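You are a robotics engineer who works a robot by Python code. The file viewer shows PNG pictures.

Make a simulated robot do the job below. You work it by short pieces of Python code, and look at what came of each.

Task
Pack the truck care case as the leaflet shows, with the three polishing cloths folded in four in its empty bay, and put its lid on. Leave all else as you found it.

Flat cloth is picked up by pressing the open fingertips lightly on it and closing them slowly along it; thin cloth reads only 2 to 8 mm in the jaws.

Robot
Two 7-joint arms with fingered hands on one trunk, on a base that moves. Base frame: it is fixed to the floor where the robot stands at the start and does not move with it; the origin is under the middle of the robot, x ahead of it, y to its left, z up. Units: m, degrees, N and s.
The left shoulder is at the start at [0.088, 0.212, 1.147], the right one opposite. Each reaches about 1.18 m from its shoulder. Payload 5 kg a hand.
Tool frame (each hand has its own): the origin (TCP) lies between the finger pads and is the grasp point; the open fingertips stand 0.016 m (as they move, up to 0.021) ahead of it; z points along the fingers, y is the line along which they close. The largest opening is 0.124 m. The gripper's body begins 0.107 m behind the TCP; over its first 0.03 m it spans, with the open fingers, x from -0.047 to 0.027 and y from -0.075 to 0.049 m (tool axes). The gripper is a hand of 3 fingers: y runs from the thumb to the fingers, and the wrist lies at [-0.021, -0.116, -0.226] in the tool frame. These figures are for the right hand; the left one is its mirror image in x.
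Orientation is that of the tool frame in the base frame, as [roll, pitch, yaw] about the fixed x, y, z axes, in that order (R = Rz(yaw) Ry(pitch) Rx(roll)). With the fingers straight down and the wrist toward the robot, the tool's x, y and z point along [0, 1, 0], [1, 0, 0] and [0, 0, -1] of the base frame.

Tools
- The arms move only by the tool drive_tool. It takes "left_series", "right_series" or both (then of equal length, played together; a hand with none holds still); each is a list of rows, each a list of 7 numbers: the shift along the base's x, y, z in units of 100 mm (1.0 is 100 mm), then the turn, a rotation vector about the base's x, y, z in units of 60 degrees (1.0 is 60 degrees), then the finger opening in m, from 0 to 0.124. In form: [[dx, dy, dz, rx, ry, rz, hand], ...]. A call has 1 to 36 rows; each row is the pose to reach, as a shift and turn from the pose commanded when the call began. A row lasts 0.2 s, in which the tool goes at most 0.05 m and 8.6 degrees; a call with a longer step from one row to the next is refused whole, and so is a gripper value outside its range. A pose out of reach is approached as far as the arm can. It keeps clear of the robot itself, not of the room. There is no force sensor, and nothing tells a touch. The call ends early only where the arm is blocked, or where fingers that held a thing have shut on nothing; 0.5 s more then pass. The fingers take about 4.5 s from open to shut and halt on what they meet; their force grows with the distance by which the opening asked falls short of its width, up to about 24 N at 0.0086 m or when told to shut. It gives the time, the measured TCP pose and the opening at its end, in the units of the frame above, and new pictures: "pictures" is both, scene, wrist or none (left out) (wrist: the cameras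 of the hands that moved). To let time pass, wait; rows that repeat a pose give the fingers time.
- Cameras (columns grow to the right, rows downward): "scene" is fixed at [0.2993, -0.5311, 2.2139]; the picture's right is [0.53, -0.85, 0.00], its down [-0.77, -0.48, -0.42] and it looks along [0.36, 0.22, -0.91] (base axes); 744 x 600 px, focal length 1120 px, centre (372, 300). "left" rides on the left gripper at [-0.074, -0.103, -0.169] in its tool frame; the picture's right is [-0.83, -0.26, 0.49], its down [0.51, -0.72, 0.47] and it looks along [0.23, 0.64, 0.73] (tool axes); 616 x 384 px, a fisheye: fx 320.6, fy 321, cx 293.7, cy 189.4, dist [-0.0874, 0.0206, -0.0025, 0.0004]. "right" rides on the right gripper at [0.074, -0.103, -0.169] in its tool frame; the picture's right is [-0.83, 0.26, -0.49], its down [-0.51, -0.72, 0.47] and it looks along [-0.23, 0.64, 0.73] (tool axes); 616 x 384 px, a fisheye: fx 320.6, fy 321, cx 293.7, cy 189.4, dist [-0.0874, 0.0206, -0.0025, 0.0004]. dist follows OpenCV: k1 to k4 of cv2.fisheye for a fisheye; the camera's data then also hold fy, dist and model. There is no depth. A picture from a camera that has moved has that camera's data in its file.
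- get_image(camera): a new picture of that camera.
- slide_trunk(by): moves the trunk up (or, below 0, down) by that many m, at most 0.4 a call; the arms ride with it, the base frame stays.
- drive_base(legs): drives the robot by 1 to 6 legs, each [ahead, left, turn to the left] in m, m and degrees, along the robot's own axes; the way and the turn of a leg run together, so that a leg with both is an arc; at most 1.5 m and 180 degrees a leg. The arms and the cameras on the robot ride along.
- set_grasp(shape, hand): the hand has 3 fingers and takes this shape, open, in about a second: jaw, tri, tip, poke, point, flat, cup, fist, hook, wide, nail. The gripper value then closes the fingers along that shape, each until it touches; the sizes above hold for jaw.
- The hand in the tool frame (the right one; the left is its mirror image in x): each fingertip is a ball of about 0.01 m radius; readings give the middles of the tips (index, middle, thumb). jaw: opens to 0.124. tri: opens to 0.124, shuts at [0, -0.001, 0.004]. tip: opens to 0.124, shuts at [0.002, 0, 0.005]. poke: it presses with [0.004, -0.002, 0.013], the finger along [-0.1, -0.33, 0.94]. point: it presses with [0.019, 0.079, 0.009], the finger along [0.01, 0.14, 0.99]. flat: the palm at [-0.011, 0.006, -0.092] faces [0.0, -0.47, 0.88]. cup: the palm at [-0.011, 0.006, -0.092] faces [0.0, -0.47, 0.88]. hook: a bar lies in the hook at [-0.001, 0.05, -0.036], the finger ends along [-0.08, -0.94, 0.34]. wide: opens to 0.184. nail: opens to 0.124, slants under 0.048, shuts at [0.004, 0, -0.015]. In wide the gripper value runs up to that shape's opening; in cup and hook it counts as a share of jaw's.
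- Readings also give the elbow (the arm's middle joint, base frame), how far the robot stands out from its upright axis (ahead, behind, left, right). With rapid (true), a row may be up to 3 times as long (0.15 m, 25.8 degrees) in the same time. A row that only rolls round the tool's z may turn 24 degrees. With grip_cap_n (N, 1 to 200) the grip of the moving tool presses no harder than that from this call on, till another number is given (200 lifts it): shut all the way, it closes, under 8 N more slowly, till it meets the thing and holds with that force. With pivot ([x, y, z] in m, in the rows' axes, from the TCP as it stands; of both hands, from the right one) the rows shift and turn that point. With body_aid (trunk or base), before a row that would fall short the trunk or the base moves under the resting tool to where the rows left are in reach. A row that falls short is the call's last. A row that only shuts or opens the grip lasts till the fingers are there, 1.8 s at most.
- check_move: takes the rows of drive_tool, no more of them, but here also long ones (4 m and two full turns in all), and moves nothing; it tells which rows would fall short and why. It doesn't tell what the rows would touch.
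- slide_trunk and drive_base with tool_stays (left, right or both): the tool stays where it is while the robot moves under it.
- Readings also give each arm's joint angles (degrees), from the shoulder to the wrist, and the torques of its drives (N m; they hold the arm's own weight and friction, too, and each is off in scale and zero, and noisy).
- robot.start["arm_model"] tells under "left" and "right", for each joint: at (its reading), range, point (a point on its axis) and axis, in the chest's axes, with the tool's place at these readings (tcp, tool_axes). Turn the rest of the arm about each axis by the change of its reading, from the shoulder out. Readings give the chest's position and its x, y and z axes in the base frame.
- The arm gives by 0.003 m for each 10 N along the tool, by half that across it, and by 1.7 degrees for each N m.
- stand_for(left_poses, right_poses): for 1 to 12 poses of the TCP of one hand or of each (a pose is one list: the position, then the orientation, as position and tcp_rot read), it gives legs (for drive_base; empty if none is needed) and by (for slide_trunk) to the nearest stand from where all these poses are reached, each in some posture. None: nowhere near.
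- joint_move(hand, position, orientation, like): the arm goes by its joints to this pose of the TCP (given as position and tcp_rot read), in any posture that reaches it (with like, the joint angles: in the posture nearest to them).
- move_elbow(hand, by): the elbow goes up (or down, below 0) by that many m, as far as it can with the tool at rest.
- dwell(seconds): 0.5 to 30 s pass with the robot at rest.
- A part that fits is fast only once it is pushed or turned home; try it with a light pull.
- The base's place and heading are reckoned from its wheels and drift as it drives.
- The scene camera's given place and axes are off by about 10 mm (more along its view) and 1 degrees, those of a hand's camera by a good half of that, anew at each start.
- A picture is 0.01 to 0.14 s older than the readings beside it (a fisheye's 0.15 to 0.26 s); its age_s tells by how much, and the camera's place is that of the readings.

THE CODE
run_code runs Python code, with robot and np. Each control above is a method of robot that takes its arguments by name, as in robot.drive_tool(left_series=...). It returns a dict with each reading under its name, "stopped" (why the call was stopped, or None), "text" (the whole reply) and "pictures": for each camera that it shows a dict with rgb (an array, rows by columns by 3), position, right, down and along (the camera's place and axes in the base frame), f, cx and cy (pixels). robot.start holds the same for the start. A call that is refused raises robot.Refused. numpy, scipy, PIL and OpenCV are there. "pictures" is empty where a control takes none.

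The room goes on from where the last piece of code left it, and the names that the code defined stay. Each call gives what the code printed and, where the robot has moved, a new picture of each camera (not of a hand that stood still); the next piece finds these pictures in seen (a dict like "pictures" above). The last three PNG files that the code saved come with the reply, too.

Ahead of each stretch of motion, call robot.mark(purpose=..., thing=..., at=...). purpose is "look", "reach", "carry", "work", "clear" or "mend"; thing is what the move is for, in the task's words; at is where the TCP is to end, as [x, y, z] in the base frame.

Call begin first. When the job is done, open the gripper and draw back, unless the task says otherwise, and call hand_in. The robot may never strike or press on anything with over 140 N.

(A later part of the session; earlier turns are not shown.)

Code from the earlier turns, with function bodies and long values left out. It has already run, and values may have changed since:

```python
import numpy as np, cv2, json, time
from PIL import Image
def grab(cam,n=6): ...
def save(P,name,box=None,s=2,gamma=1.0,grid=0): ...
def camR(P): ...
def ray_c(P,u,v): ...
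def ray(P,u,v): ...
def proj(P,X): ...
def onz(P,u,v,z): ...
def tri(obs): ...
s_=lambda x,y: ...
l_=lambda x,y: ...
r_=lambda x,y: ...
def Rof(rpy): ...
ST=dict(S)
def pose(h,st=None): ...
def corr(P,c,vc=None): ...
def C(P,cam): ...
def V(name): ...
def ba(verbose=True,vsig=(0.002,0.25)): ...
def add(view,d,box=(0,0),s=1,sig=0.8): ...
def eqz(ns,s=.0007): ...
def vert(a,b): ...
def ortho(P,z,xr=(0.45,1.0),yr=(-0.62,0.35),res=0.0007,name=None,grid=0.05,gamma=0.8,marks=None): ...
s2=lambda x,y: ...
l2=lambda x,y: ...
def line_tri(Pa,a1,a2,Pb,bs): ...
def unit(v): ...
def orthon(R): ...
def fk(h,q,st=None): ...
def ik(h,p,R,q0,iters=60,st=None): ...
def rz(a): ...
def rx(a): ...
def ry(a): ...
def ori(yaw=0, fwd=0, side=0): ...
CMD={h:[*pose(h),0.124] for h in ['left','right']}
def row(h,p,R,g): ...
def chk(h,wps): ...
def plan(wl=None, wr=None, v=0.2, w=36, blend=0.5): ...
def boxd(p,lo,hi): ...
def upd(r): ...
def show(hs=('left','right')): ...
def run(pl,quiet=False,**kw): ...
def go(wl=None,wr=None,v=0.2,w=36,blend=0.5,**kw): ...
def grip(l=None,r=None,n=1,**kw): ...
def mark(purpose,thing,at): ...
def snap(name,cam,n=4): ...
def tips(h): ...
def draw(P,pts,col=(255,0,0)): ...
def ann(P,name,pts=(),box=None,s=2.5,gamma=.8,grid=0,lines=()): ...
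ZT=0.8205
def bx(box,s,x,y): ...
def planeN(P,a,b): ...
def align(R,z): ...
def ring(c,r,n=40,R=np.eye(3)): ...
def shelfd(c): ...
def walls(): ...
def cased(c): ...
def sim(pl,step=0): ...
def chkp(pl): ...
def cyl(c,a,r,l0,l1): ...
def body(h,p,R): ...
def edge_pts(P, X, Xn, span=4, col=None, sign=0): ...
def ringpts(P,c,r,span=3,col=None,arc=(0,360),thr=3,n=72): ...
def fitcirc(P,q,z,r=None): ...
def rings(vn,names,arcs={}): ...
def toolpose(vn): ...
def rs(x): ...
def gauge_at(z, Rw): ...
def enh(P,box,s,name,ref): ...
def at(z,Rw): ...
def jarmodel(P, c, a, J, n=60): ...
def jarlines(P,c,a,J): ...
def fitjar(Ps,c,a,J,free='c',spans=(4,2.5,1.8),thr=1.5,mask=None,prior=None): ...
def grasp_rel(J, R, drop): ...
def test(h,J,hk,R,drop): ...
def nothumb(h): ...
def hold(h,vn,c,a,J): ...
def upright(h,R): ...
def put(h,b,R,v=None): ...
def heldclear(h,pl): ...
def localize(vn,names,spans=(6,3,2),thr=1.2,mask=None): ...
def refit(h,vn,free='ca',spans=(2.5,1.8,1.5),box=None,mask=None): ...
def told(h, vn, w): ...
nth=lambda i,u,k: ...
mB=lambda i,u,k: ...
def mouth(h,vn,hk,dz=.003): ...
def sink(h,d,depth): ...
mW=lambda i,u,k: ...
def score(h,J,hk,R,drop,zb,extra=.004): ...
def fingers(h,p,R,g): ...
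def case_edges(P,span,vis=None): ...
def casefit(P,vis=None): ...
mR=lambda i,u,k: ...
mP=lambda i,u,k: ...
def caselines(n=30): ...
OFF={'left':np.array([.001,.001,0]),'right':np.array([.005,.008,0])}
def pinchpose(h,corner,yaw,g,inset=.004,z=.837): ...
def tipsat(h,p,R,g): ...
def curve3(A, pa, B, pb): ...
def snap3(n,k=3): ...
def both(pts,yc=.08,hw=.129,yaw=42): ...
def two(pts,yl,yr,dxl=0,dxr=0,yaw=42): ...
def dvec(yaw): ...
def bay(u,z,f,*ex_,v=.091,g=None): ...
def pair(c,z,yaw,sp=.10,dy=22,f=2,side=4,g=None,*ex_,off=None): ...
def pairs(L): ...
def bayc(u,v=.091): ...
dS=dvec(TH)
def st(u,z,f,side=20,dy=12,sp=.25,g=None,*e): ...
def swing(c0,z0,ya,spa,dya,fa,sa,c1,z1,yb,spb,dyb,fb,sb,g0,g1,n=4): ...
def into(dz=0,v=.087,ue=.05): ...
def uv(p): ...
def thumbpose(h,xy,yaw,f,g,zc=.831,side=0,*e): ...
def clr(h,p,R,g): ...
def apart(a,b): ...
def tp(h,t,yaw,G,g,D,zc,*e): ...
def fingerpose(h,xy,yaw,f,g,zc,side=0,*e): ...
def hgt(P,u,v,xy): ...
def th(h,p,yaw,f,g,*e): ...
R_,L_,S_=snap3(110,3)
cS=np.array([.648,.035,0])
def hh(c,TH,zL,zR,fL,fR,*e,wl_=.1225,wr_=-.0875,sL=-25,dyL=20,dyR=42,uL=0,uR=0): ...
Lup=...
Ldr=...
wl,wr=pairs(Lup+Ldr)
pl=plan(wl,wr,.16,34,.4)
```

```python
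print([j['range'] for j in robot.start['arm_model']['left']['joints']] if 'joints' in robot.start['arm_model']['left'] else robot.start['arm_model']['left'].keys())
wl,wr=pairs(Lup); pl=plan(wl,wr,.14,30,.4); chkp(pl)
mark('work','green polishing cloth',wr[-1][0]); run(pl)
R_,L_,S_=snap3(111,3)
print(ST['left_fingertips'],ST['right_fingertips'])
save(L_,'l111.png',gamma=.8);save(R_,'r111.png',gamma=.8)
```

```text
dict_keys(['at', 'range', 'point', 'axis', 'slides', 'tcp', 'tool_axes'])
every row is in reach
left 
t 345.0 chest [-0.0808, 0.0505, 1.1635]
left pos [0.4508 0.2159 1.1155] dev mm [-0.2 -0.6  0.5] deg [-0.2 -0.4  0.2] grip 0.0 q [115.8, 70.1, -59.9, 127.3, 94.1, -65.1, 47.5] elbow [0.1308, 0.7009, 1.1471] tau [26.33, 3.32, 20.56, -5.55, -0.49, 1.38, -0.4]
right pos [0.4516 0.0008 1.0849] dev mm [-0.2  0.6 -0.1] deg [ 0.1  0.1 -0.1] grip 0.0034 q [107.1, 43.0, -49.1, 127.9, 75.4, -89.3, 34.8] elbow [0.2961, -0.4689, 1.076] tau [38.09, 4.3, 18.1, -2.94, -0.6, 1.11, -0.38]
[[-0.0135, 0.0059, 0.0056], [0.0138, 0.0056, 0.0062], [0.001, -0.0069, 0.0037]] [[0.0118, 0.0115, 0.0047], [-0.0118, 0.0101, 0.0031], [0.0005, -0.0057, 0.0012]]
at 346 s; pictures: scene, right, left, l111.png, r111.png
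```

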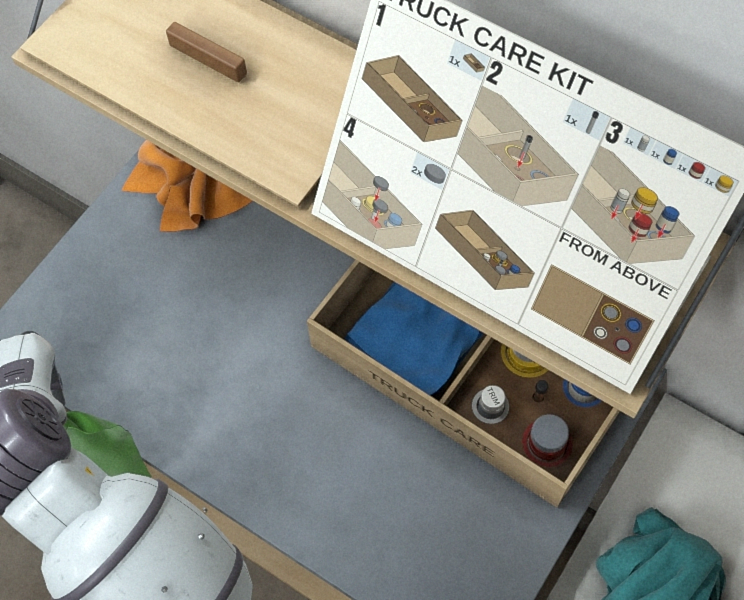

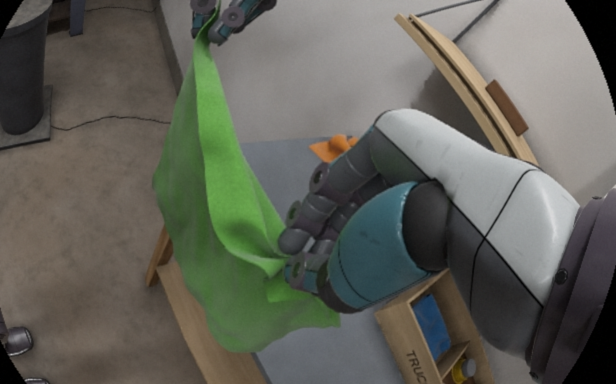

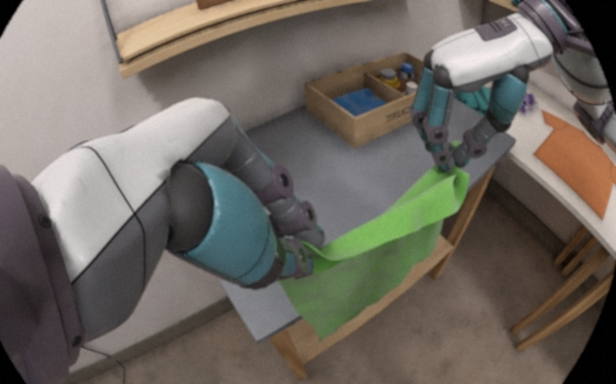

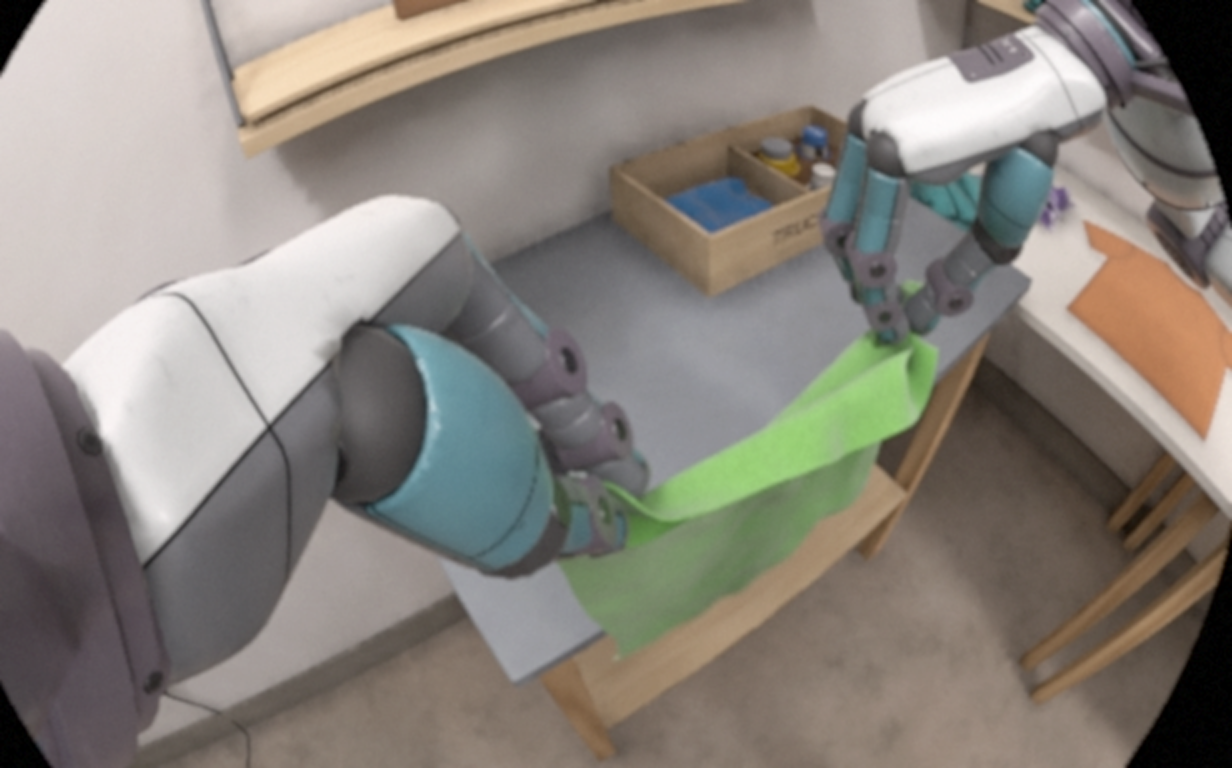

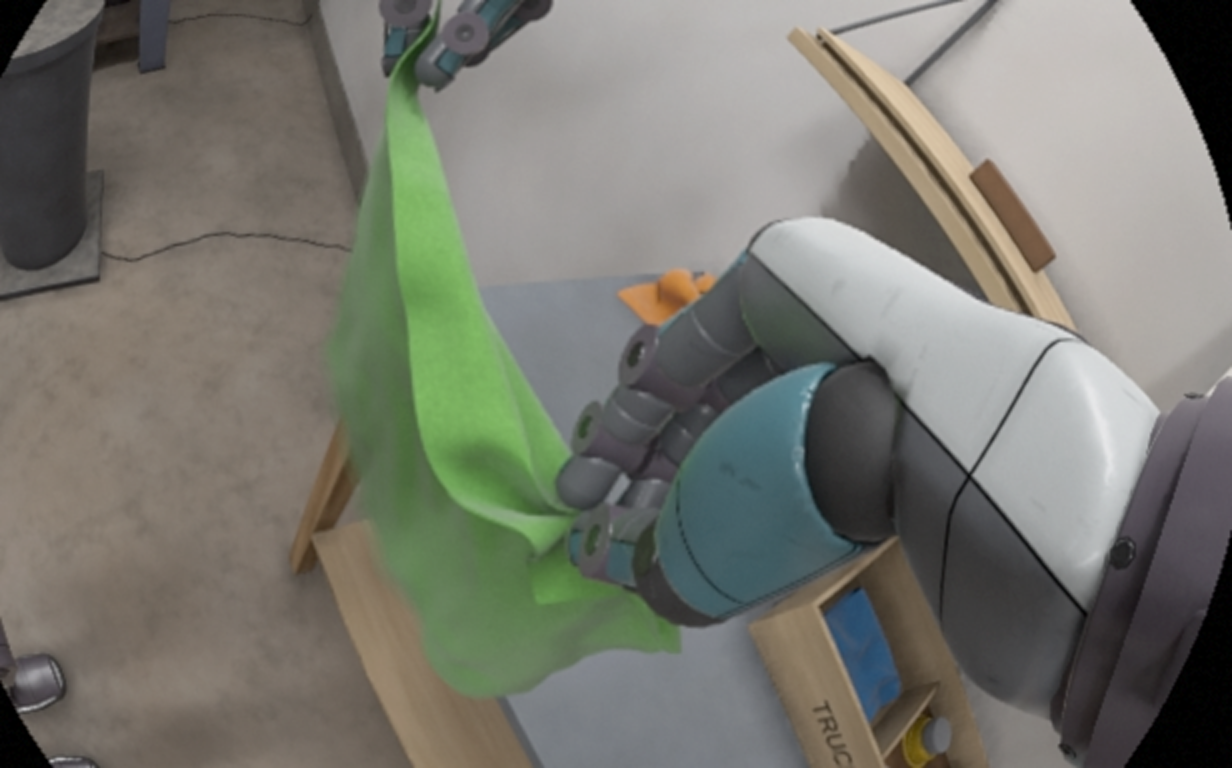

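```python
print(robot.start['arm_model']['left']['range'])
k_=dict(sL=-20,dyL=15)
Ldr=[hh((.453,.10),-3,1.02,.99,2,2,sL=-23,dyL=18),hh((.545,.10),-20,1.0,.97,8,5,**k_),hh((.625,.052),-33,.975,.945,19,9,**k_),hh(cS+dS*.085,-35,.955,.925,28,12,**k_)]
wl,wr=pairs(Ldr); pl=plan(wl,wr,.13,30,.4); sim(pl); chkp(pl)
mark('work','green polishing cloth',wr[-1][0]); run(pl)
R_,L_,S_=snap3(112,3)
kw=dict(xr=(.44,.86),yr=(-.2,.3),res=.0005)
ortho(S_,.823,name='o1.png',**kw); save(L_,'l112.png',gamma=.8);save(R_,'r112.png',gamma=.8)
```

```text
[[-66.0, 170.0], [-23.0, 147.0], [-147.0, 147.0], [2.0, 144.0], [-164.0, 164.0], [-115.0, 115.0], [-172.0, 172.0]]
left 20 rows; clear shelf 0.033 case 0.252 fingers-case 0.197 table 0.165; ik err 0.0001; max dq 6 [101.  31. -57.  68. 112. -50. -33.]
right 20 rows; clear shelf 0.143 case 0.104 fingers-case 0.061 table 0.159; ik err 0.0001; max dq 3 [ 94.  45. -57. 112.  37. -76.  51.]
 hands apart: min 0.142 at row 6, end 0.151
every row is in reach
left 
t 352.1 chest [-0.081, 0.0505, 1.1633]
left pos [0.7864 0.0858 0.955 ] dev mm [-0.5  0.2  0. ] deg [ 0.  -0.1 -0. ] grip 0.0 q [100.6, 31.4, -57.1, 68.6, 112.2, -50.1, -32.8] elbow [0.3372, 0.4853, 1.0099] tau [44.8, 6.65, 20.19, 6.64, 0.77, 1.3, -0.04]
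right pos [ 0.6676 -0.093   0.9254] dev mm [ 0.4 -0.3  0.4] deg [0.1 0.1 0.1] grip 0.0032 q [94.6, 44.9, -57.7, 111.5, 37.8, -75.5, 50.5] elbow [0.2612, -0.4781, 0.9992] tau [41.54, 8.18, 22.02, 3.41, -1.06, 1.23, -0.22]
at 352 s; pictures: scene, right, left, o1.png, l112.png, r112.png
```

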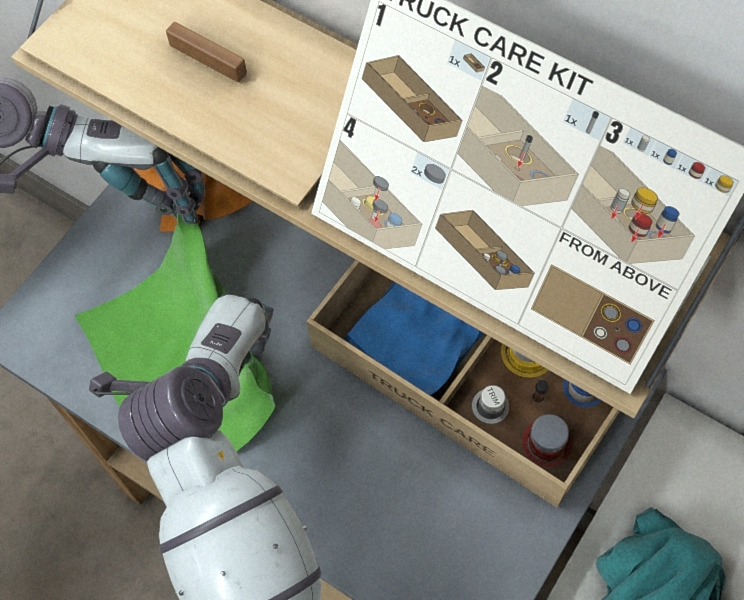

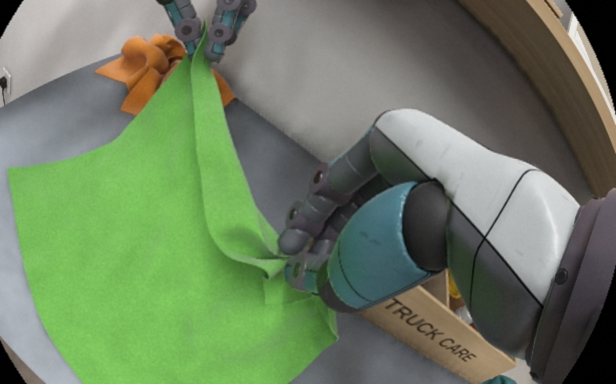

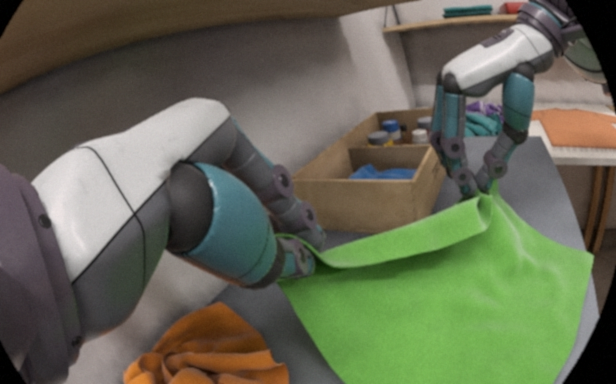

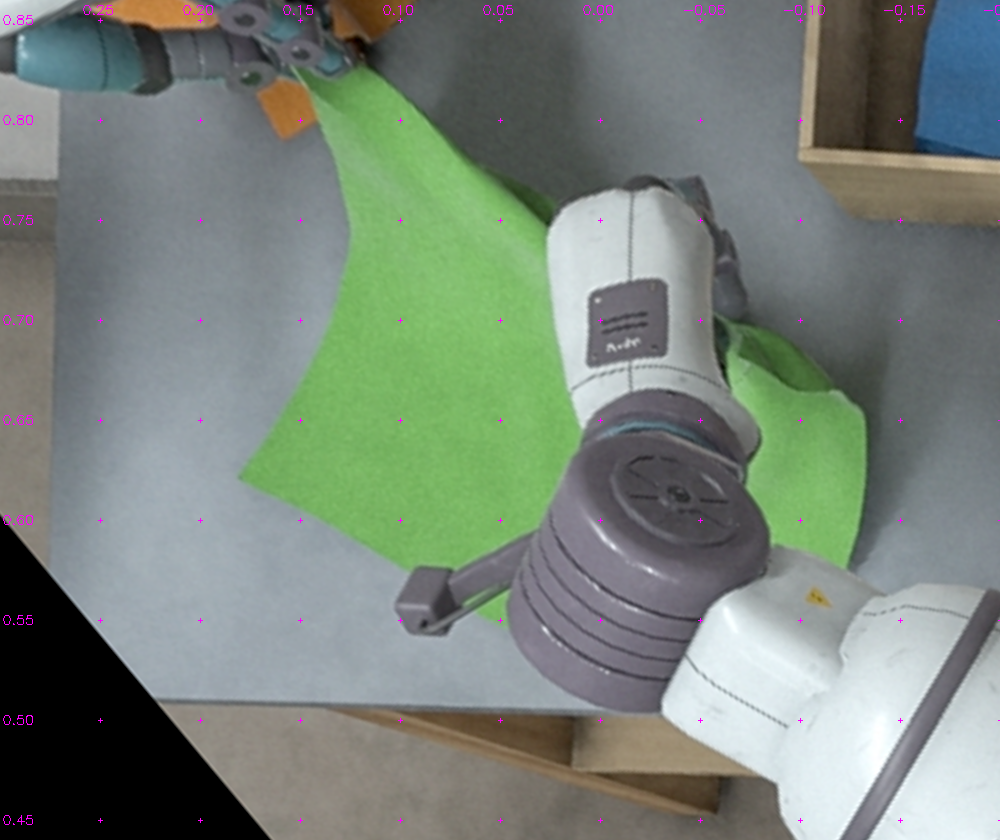

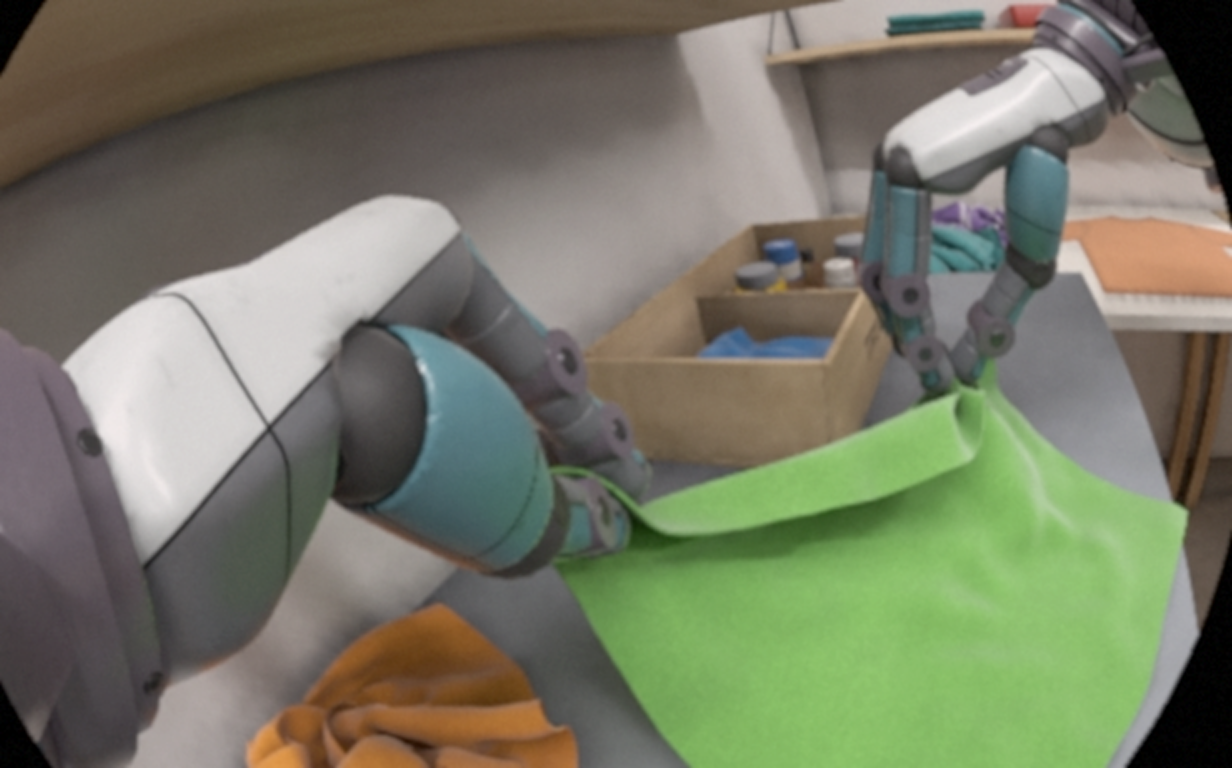

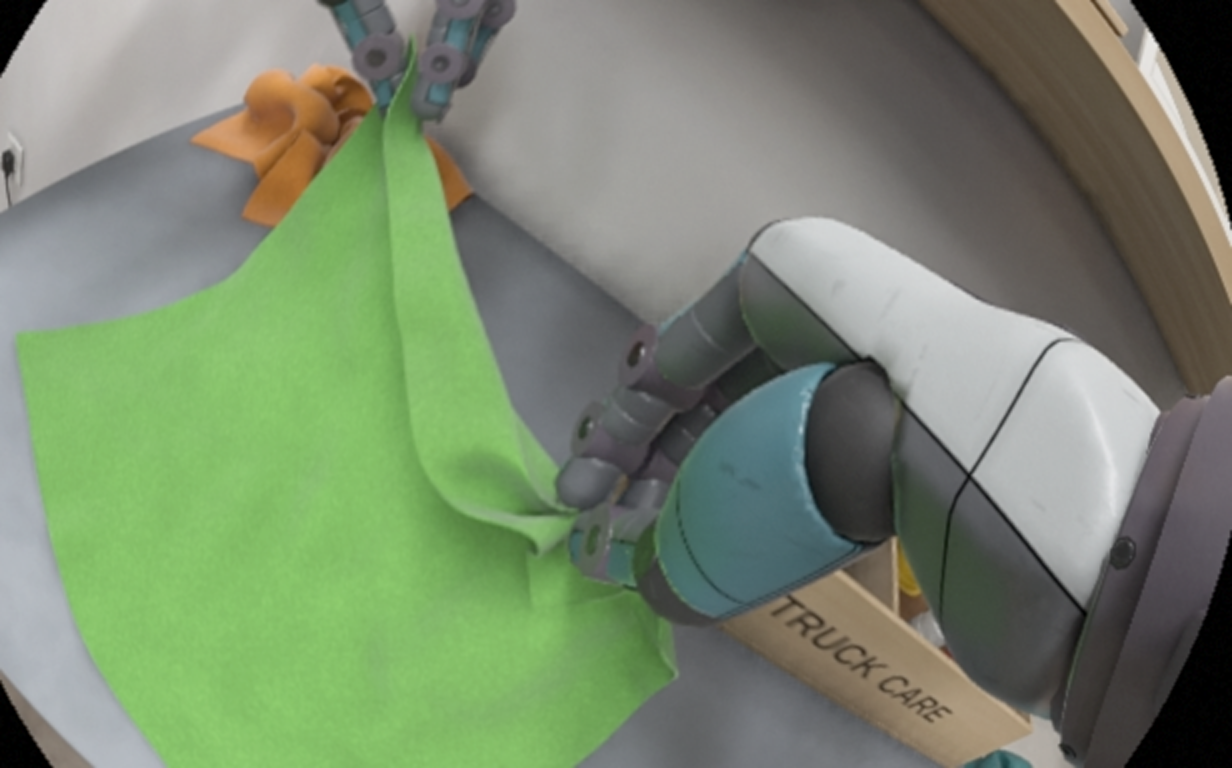

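```python
A=tri([(R_,8,167),(S_,74,316)]); print(A); print(onz(L_,593.5,255.5,.822),onz(L_,585,290,.822),onz(L_,575,340,.822),onz(L_,560,378,.822))
print([onz(R_,u/2,v/2,.822).round(4) for u,v in ((16,334),(40,490),(85,645),(160,765))])
print([onz(L_,u/2,v/2,.822).round(4) for u,v in ((1187,511),(1120,492))],[onz(S_,u,v,.822).round(4) for u,v in ((237,451),(262,428))])
ortho(L_,.823,name='o2.png',**kw)
```

```text
(array([0.6185, 0.1737, 0.8345]), [array([-1.5,  0.3]), array([ 1.2, -0.6])])
[ 0.4969 -0.0806  0.822 ] [ 0.5236 -0.023   0.822 ] [0.5451 0.0434 0.822 ] [0.5627 0.0847 0.822 ]
[array([0.625, 0.183, 0.822]), array([0.5822, 0.107 , 0.822 ]), array([0.547 , 0.0482, 0.822 ]), array([ 0.5277, -0.0006,  0.822 ])]
[array([ 0.4969, -0.0806,  0.822 ]), array([ 0.5481, -0.1024,  0.822 ])] [array([ 0.5766, -0.1235,  0.822 ]), array([ 0.6198, -0.1338,  0.822 ])]
at 352 s; pictures: o2.png
```

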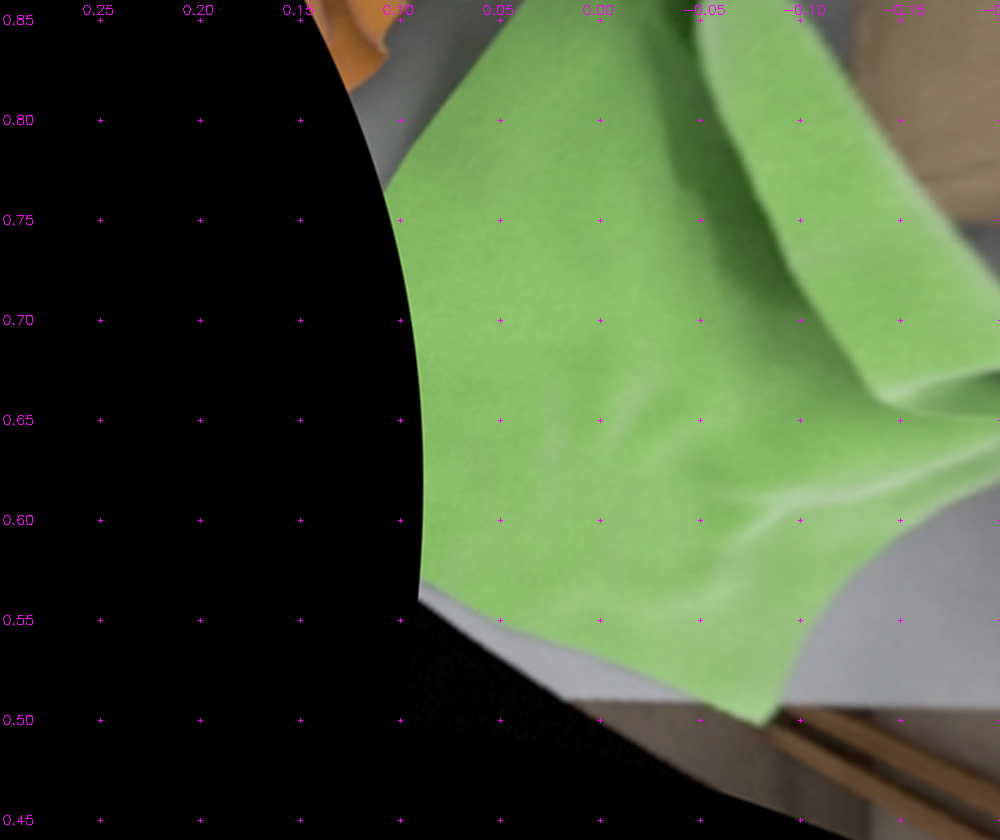

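```python
cL=np.array([.622,.181,0]); cR=np.array([.494,-.081,0]); THg=-26; d=dvec(THg); n=dvec(THg+90)
cm=(cL+cR)/2+d*.075; print(cm)
l,r=pair(cm,.8365,64,.10,22,2,4,.066)
print('left',ik('left',l[0],l[1],np.array([106,33,-82,113,38,-104,106.])),'right',ik('right',r[0],r[1],np.array([93,27,-53,82,85,-75,-33.])),clr('right',*r))
def fb(du,zL,zR,fL,fR,*e,inw=.006,sL=-20,dyL=20):
    return (cL+d*(.024+du)-n*(.02+inw)+[0,0,zL]-OFF['left'],ori(THg-dyL,fL,sL),None)+e,(cR+d*(.055+du*.85)+n*(.055+inw)+[0,0,zR]-OFF['right'],ori(THg+42,fR,0),None)+e
Lb=[fb(.09,.945,.92,26,10),fb(.04,.915,.897,24,7),fb(.008,.885,.878,22,5),fb(-.004,.868,.866,22,4,.06),fb(0,.852,.850,22,3,.04)]
wl,wr=pairs(Lb); print([w[0].round(3) for w in wl],[w[0].round(3) for w in wr]); pl=plan(wl,wr,.1,30,.3); sim(pl,4)
```

```text
[0.6254 0.0171 0.    ]
left (array([ 112.9822,   23.414 ,  -90.6248,  107.289 ,   45.4451, -107.7329,  122.4064]), np.float64(8.988860070224464e-06)) right (array([ 94.333 ,  28.1575, -52.2495,  76.0022,  91.1539, -81.2164, -47.7545]), np.float64(7.486448994794906e-07)) (np.float64(0.07452868713706604), np.float64(0.08286955337891555), np.float64(0.8226409648500714))
[array([0.712, 0.107, 0.945]), array([0.667, 0.129, 0.915]), array([0.638, 0.143, 0.885]), array([0.628, 0.148, 0.868]), array([0.631, 0.146, 0.852])] [array([ 0.639, -0.091,  0.92 ]), array([ 0.6  , -0.072,  0.897]), array([ 0.576, -0.061,  0.878]), array([ 0.567, -0.056,  0.866]), array([ 0.57 , -0.058,  0.85 ])]
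left 0 [0.781 0.087 0.954] [100.  32. -57.  70. 112. -49. -32.] elbow [0.33 0.49 1.01] wrist [0.727 0.301 1.081] shelf 0.037 case 0.252 fing 0.198
left 4 [0.711 0.108 0.943] [ 98.  42. -61.  87. 106. -42. -18.] elbow [0.28 0.56 1.01] wrist [0.647 0.315 1.076] shelf 0.094 case 0.264 fing 0.217
left 8 [0.654 0.135 0.901] [ 94.  49. -62.  96. 104. -40. -16.] elbow [0.24 0.6  1.  ] wrist [0.594 0.337 1.044] shelf 0.160 case 0.282 fing 0.253
left 12 [0.629 0.147 0.861] [ 90.  51. -63.  98. 104. -38. -17.] elbow [0.22 0.62 0.99] wrist [0.571 0.347 1.007] shelf 0.201 case 0.292 fing 0.269
left 14 [0.631 0.146 0.852] [ 90.  51. -63.  98. 104. -38. -18.] elbow [0.22 0.61 0.99] wrist [0.573 0.346 0.998] shelf 0.205 case 0.290 fing 0.267
left 15 rows; clear shelf 0.037 case 0.252 fingers-case 0.198 table 0.070; ik err 0.0002; max dq 5 [ 90.  51. -63.  98. 104. -38. -18.]
right 0 [ 0.665 -0.093  0.925] [ 94.  45. -58. 112.  38. -75.  50.] elbow [ 0.26 -0.48  1.  ] wrist [ 0.51  -0.135  1.122] shelf 0.144 case 0.105 fing 0.063
right 4 [ 0.636 -0.09   0.918] [ 94.  48. -58. 114.  45. -72.  44.] elbow [ 0.24 -0.5   1.  ] wrist [ 0.495 -0.151  1.121] shelf 0.163 case 0.117 fing 0.085
right 8 [ 0.589 -0.067  0.888] [ 92.  48. -59. 119.  44. -76.  47.] elbow [ 0.24 -0.49  0.99] wrist [ 0.461 -0.126  1.1  ] shelf 0.213 case 0.140 fing 0.123
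right 12 [ 0.568 -0.057  0.859] [ 90.  47. -61. 120.  43. -77.  49.] elbow [ 0.24 -0.49  0.98] wrist [ 0.449 -0.113  1.077] shelf 0.247 case 0.150 fing 0.139
right 14 [ 0.57  -0.058  0.85 ] [ 90.  47. -61. 119.  43. -76.  49.] elbow [ 0.24 -0.49  0.98] wrist [ 0.453 -0.113  1.069] shelf 0.253 case 0.146 fing 0.135
right 15 rows; clear shelf 0.144 case 0.105 fingers-case 0.063 table 0.085; ik err 0.0002; max dq 2 [ 90.  47. -61. 119.  43. -76.  49.]
 hands apart: min 0.147 at row 3, end 0.148
at 352 s; pictures: none, as the robot has not moved
```

```python
mark('work','green polishing cloth',wr[-1][0]); run(pl)
R_,L_,S_=snap3(113,3)
ortho(S_,.825,name='o1.png',marks=[cL[:2],cR[:2]],**kw); save(L_,'l113.png',gamma=.8);save(R_,'r113.png',gamma=.8)
```

```text
t 355.8 chest [-0.0811, 0.0504, 1.1635]
left pos [0.6313 0.1463 0.8524] dev mm [0.1 0.2 0.4] deg [-0.2  0.   0. ] grip 0.0 q [89.7, 51.0, -62.9, 97.6, 103.8, -37.7, -17.7] elbow [0.2191, 0.613, 0.9879] tau [34.34, 15.57, 23.18, 6.58, 0.66, 1.42, -0.34]
right pos [ 0.5699 -0.0576  0.85  ] dev mm [-0. -0.  0.] deg [ 0.2  0.1 -0.1] grip 0.0032 q [89.6, 46.8, -60.9, 119.4, 42.5, -76.5, 48.8] elbow [0.237, -0.4888, 0.9751] tau [37.85, 9.32, 21.31, 4.21, -0.94, 1.26, -0.22]
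at 356 s; pictures: scene, right, left, o1.png, l113.png, r113.png
```

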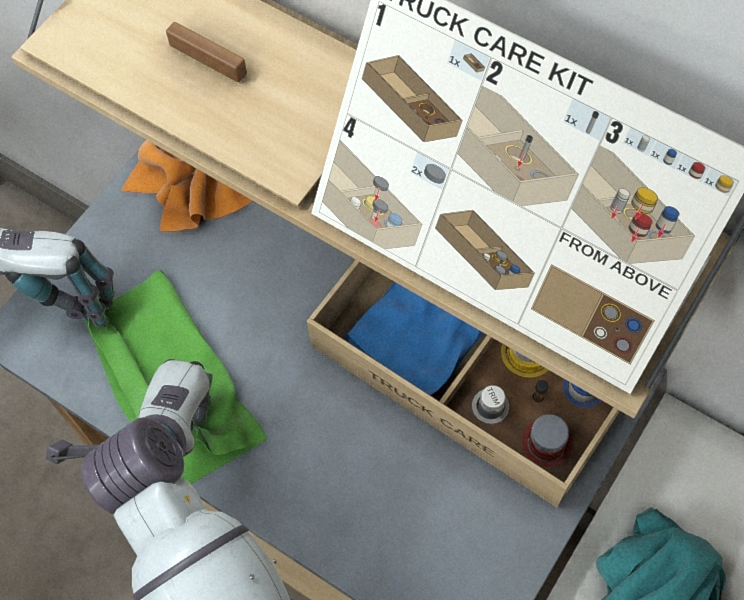

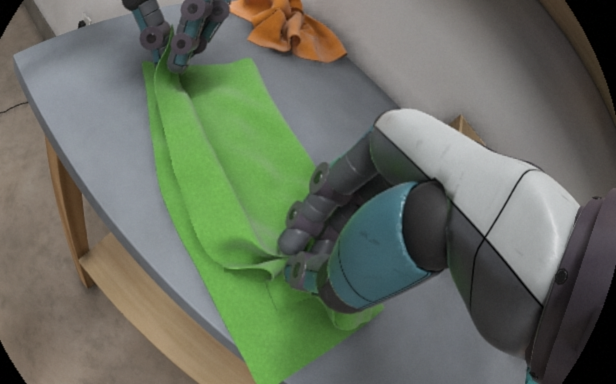

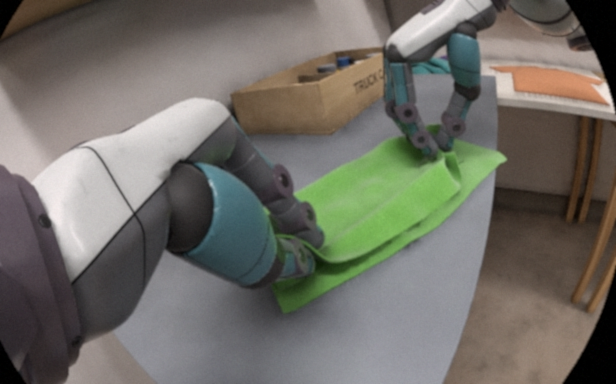

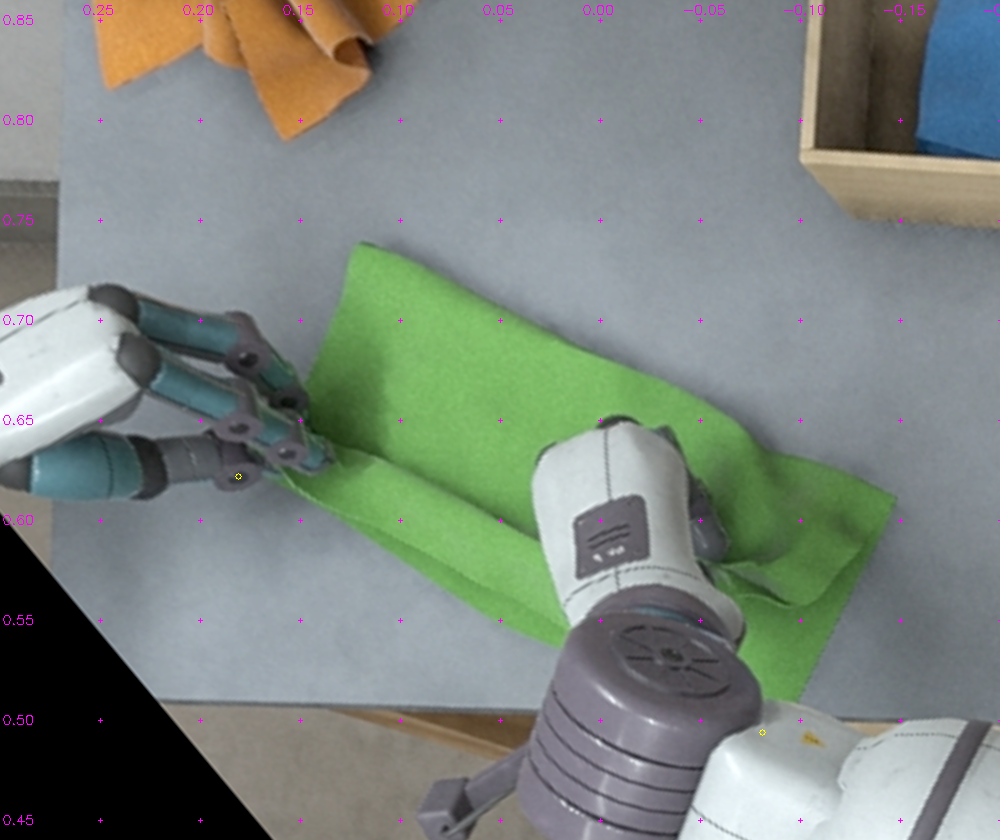

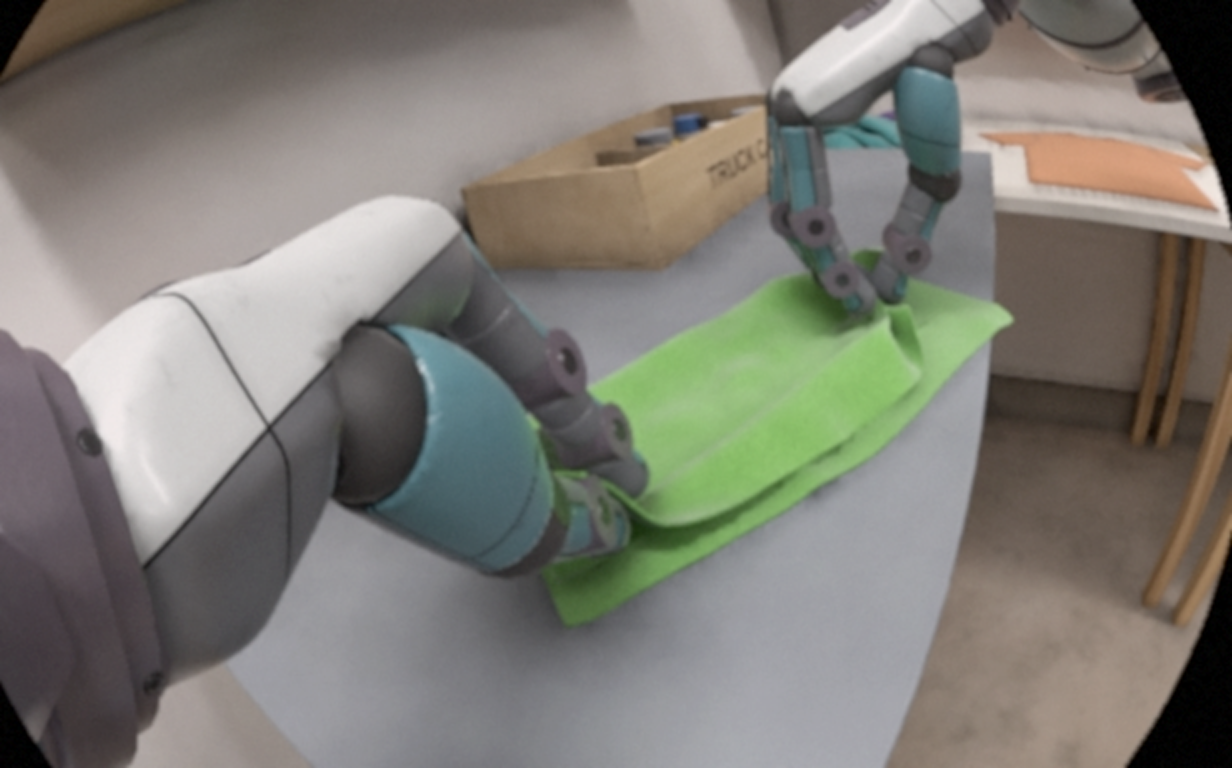

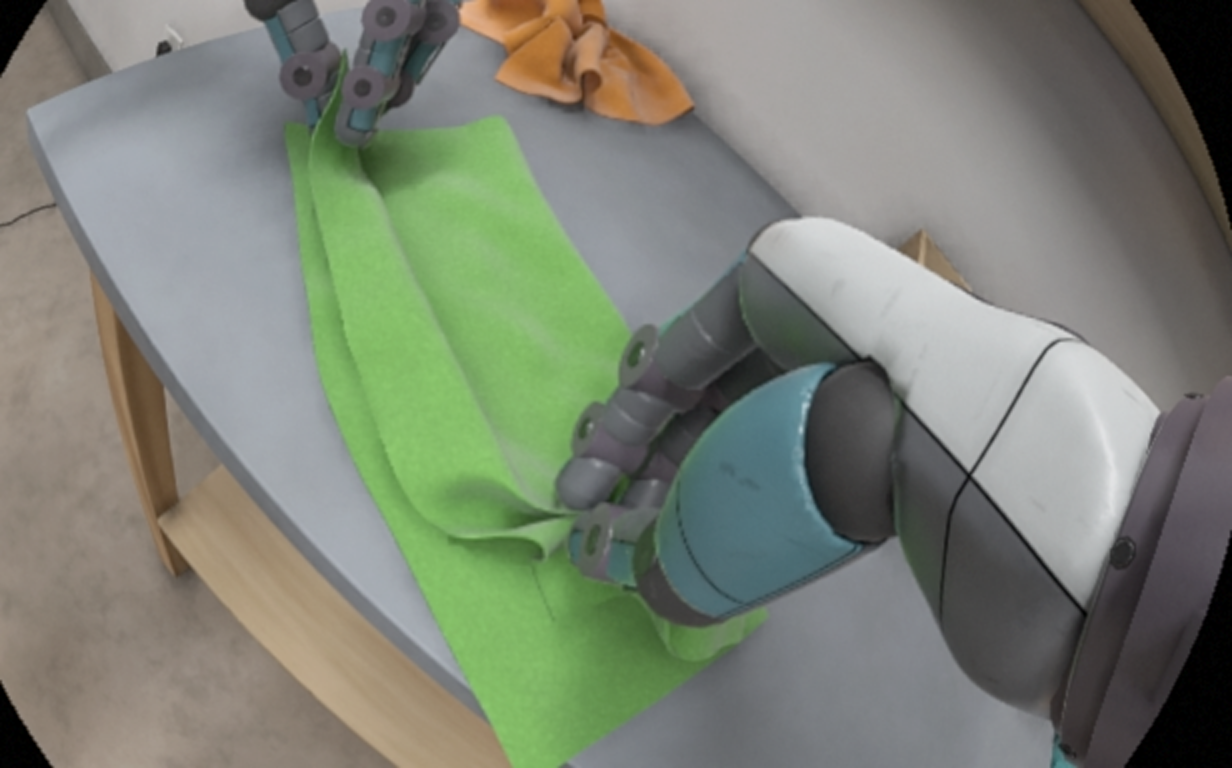

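```python
pL=CMD['left'][0].copy(); dl=dvec(-52)
fR=(tips('right')+OFF['right'])[:2,:2].mean(0); print(fR)
wl=[(pL+[0,0,-.003]-dl*.003,ori(-46,19,-19),0,.05,.5),(pL+[0,0,-.004]-dl*.012,ori(-46,14,-18),.018,.05,.8),(pL+[0,0,-.003]-dl*.042,ori(-46,8,-16),.030,.05,1.1),(pL+[0,0,.003]-dl*.058,ori(-44,5,-14),.034,.05,.3),(pL+[0,0,.052]-dl*.03,ori(-38,6,-10),.045,.12)]
wr=[fingerpose('right',fR,17,1,0,.8385,0,.05,.5),fingerpose('right',fR,18,0,.020,.8375,0,.05,.8),fingerpose('right',fR,19,0,.048,.8375,0,.05,1.1),fingerpose('right',fR,19,0,.054,.844,0,.05,.3),fingerpose('right',fR+[.01,0],19,4,.056,.90,3,.12)]
pl=plan(wl,wr,.1,30,.2); sim(pl)
mark('clear','green polishing cloth',wr[-1][0]); run(pl)
R_,L_,S_=snap3(114,3)
ortho(S_,.825,name='o1.png',**kw); save(L_,'l114.png',gamma=.8);save(R_,'r114.png',gamma=.8)
```

```text
[ 0.5807 -0.0473]
left 18 rows; clear shelf 0.174 case 0.288 fingers-case 0.267 table 0.070; ik err 0.0001; max dq 6 [104.  53. -71. 107.  79. -53.  17.]
right 18 rows; clear shelf 0.224 case 0.142 fingers-case 0.133 table 0.077; ik err 0.0001; max dq 1 [ 92.  50. -57. 122.  50. -75.  46.]
 hands apart: min 0.145 at row 2, end 0.159
t 360.4 chest [-0.081, 0.0504, 1.1632]
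left pos [0.6128 0.1696 0.905 ] dev mm [ 0.1 -0.2  1. ] deg [ 0.  -0.2 -0. ] grip 0.0447 q [104.8, 53.2, -71.8, 106.8, 78.9, -52.4, 16.9] elbow [0.239, 0.6241, 1.0661] tau [33.49, 8.28, 22.6, 3.05, -0.23, 1.35, -0.33]
right pos [ 0.5545 -0.0668  0.9028] dev mm [-0.4  0.3  0.4] deg [-0.2 -0.2 -0. ] grip 0.0535 q [91.7, 50.1, -57.2, 122.4, 50.1, -75.6, 45.9] elbow [0.2269, -0.509, 0.9982] tau [36.53, 9.8, 21.2, 2.39, -0.73, 1.54, -0.32]
at 360 s; pictures: scene, right, left, o1.png, l114.png, r114.png
```

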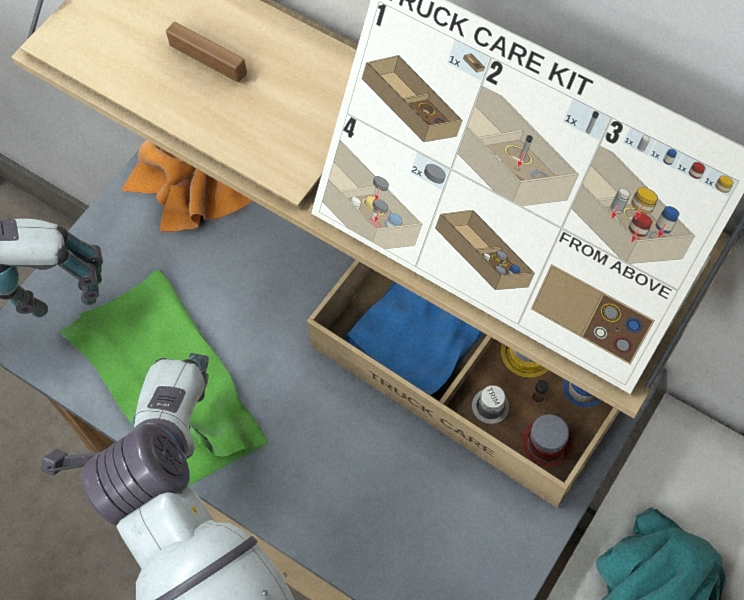

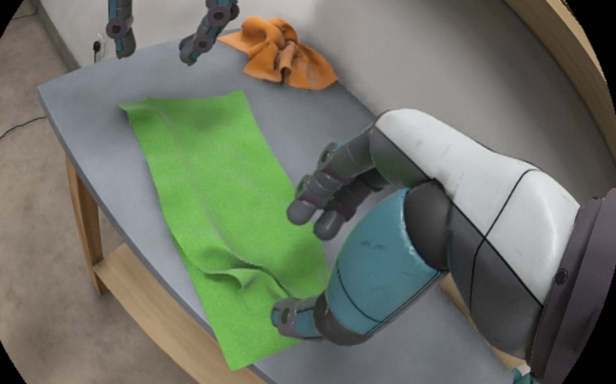

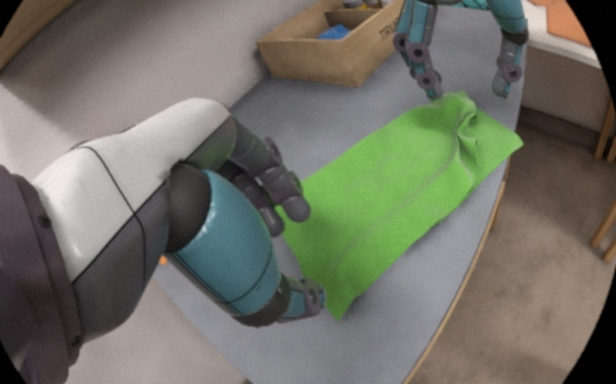

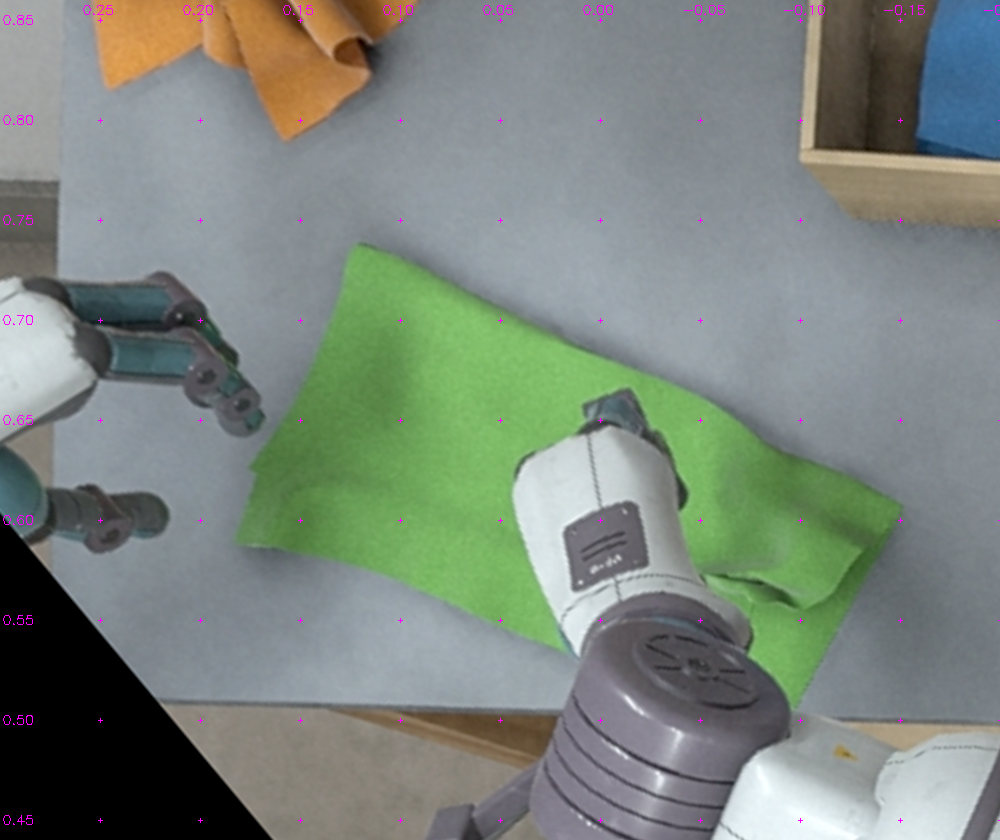

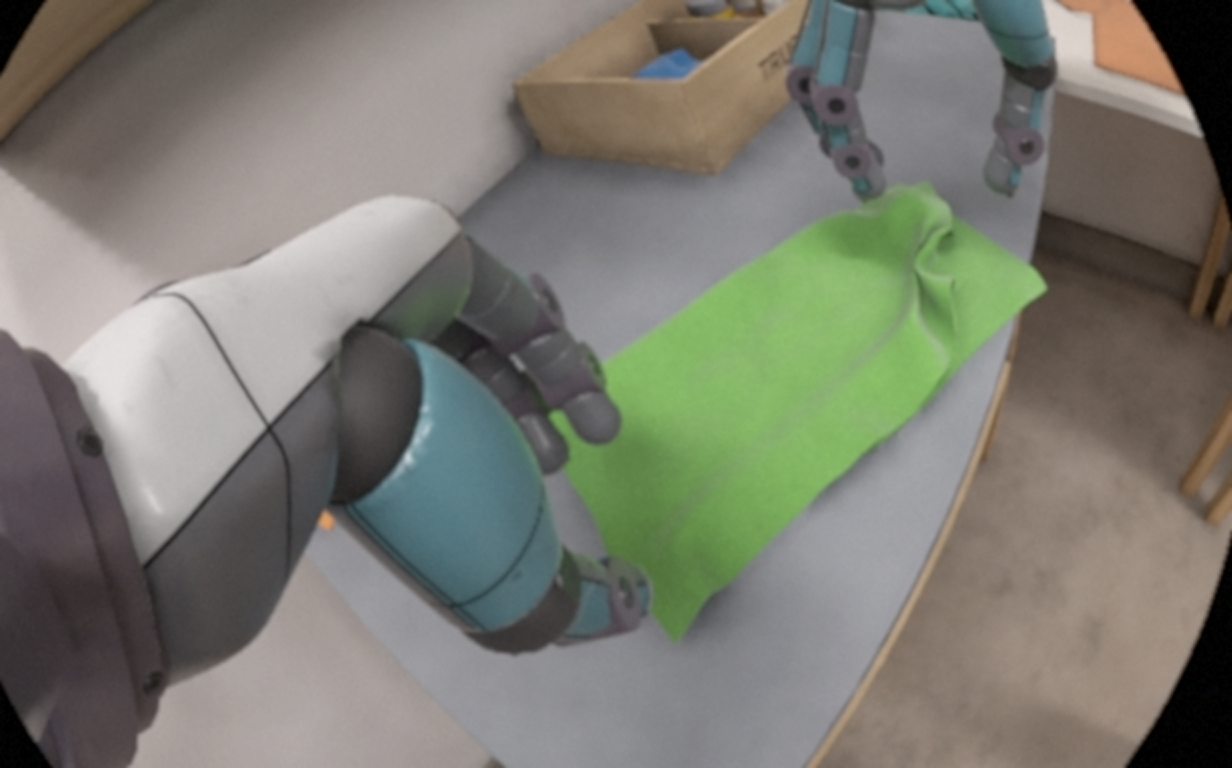

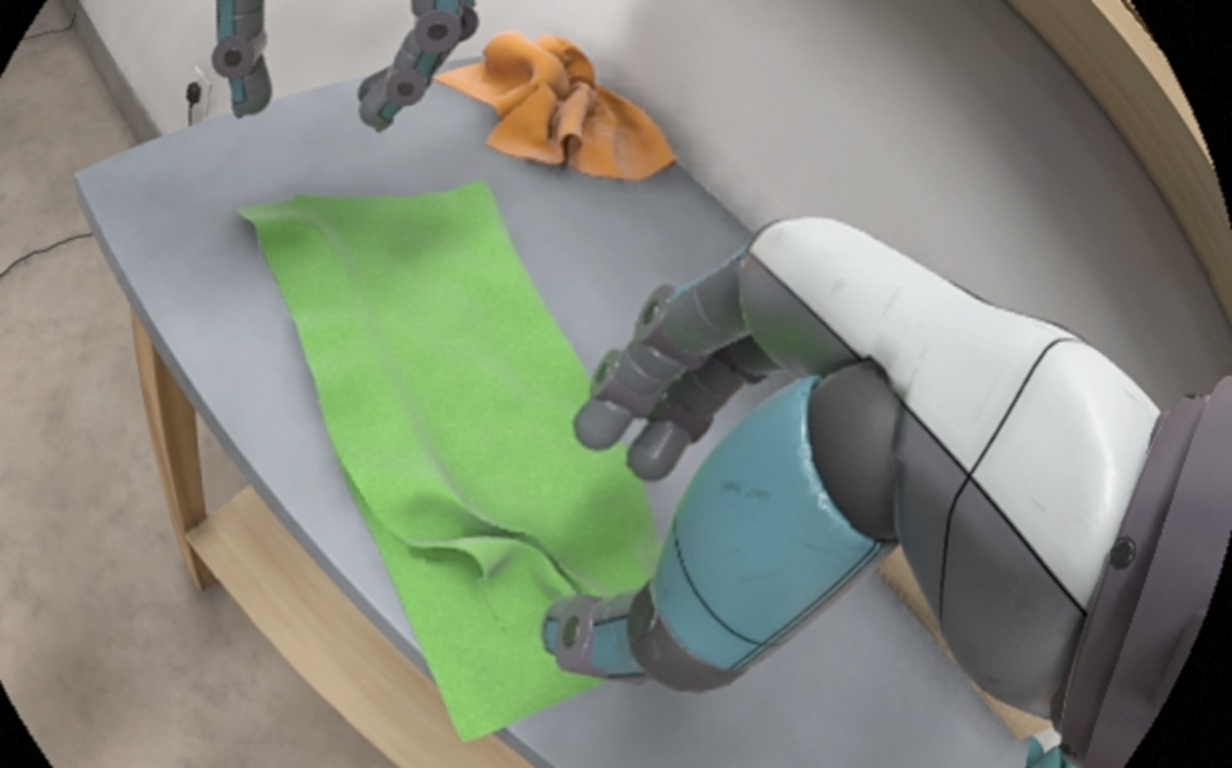

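```python
kz=dict(xr=(.46,.66),yr=(-.17,.05),res=.00025)
a=ortho(R_,.827,**kz); b=ortho(L_,.827,**kz); c=ortho(S_,.827,**kz)
Image.fromarray(np.concatenate([a,b],1)).save('o1.png'); Image.fromarray(c).save('o2.png')
print(onz(R_,250,315,.827),onz(R_,232,370,.822),onz(L_,523.5,145,.822))
save(R_,'r114.png',(180,230,330,380),7,gamma=1.3)
```

```text
[ 0.5331 -0.0652  0.827 ] [ 0.4853 -0.0833  0.822 ] [ 0.4881 -0.0755  0.822 ]
at 360 s; pictures: o1.png, o2.png, r114.png
```

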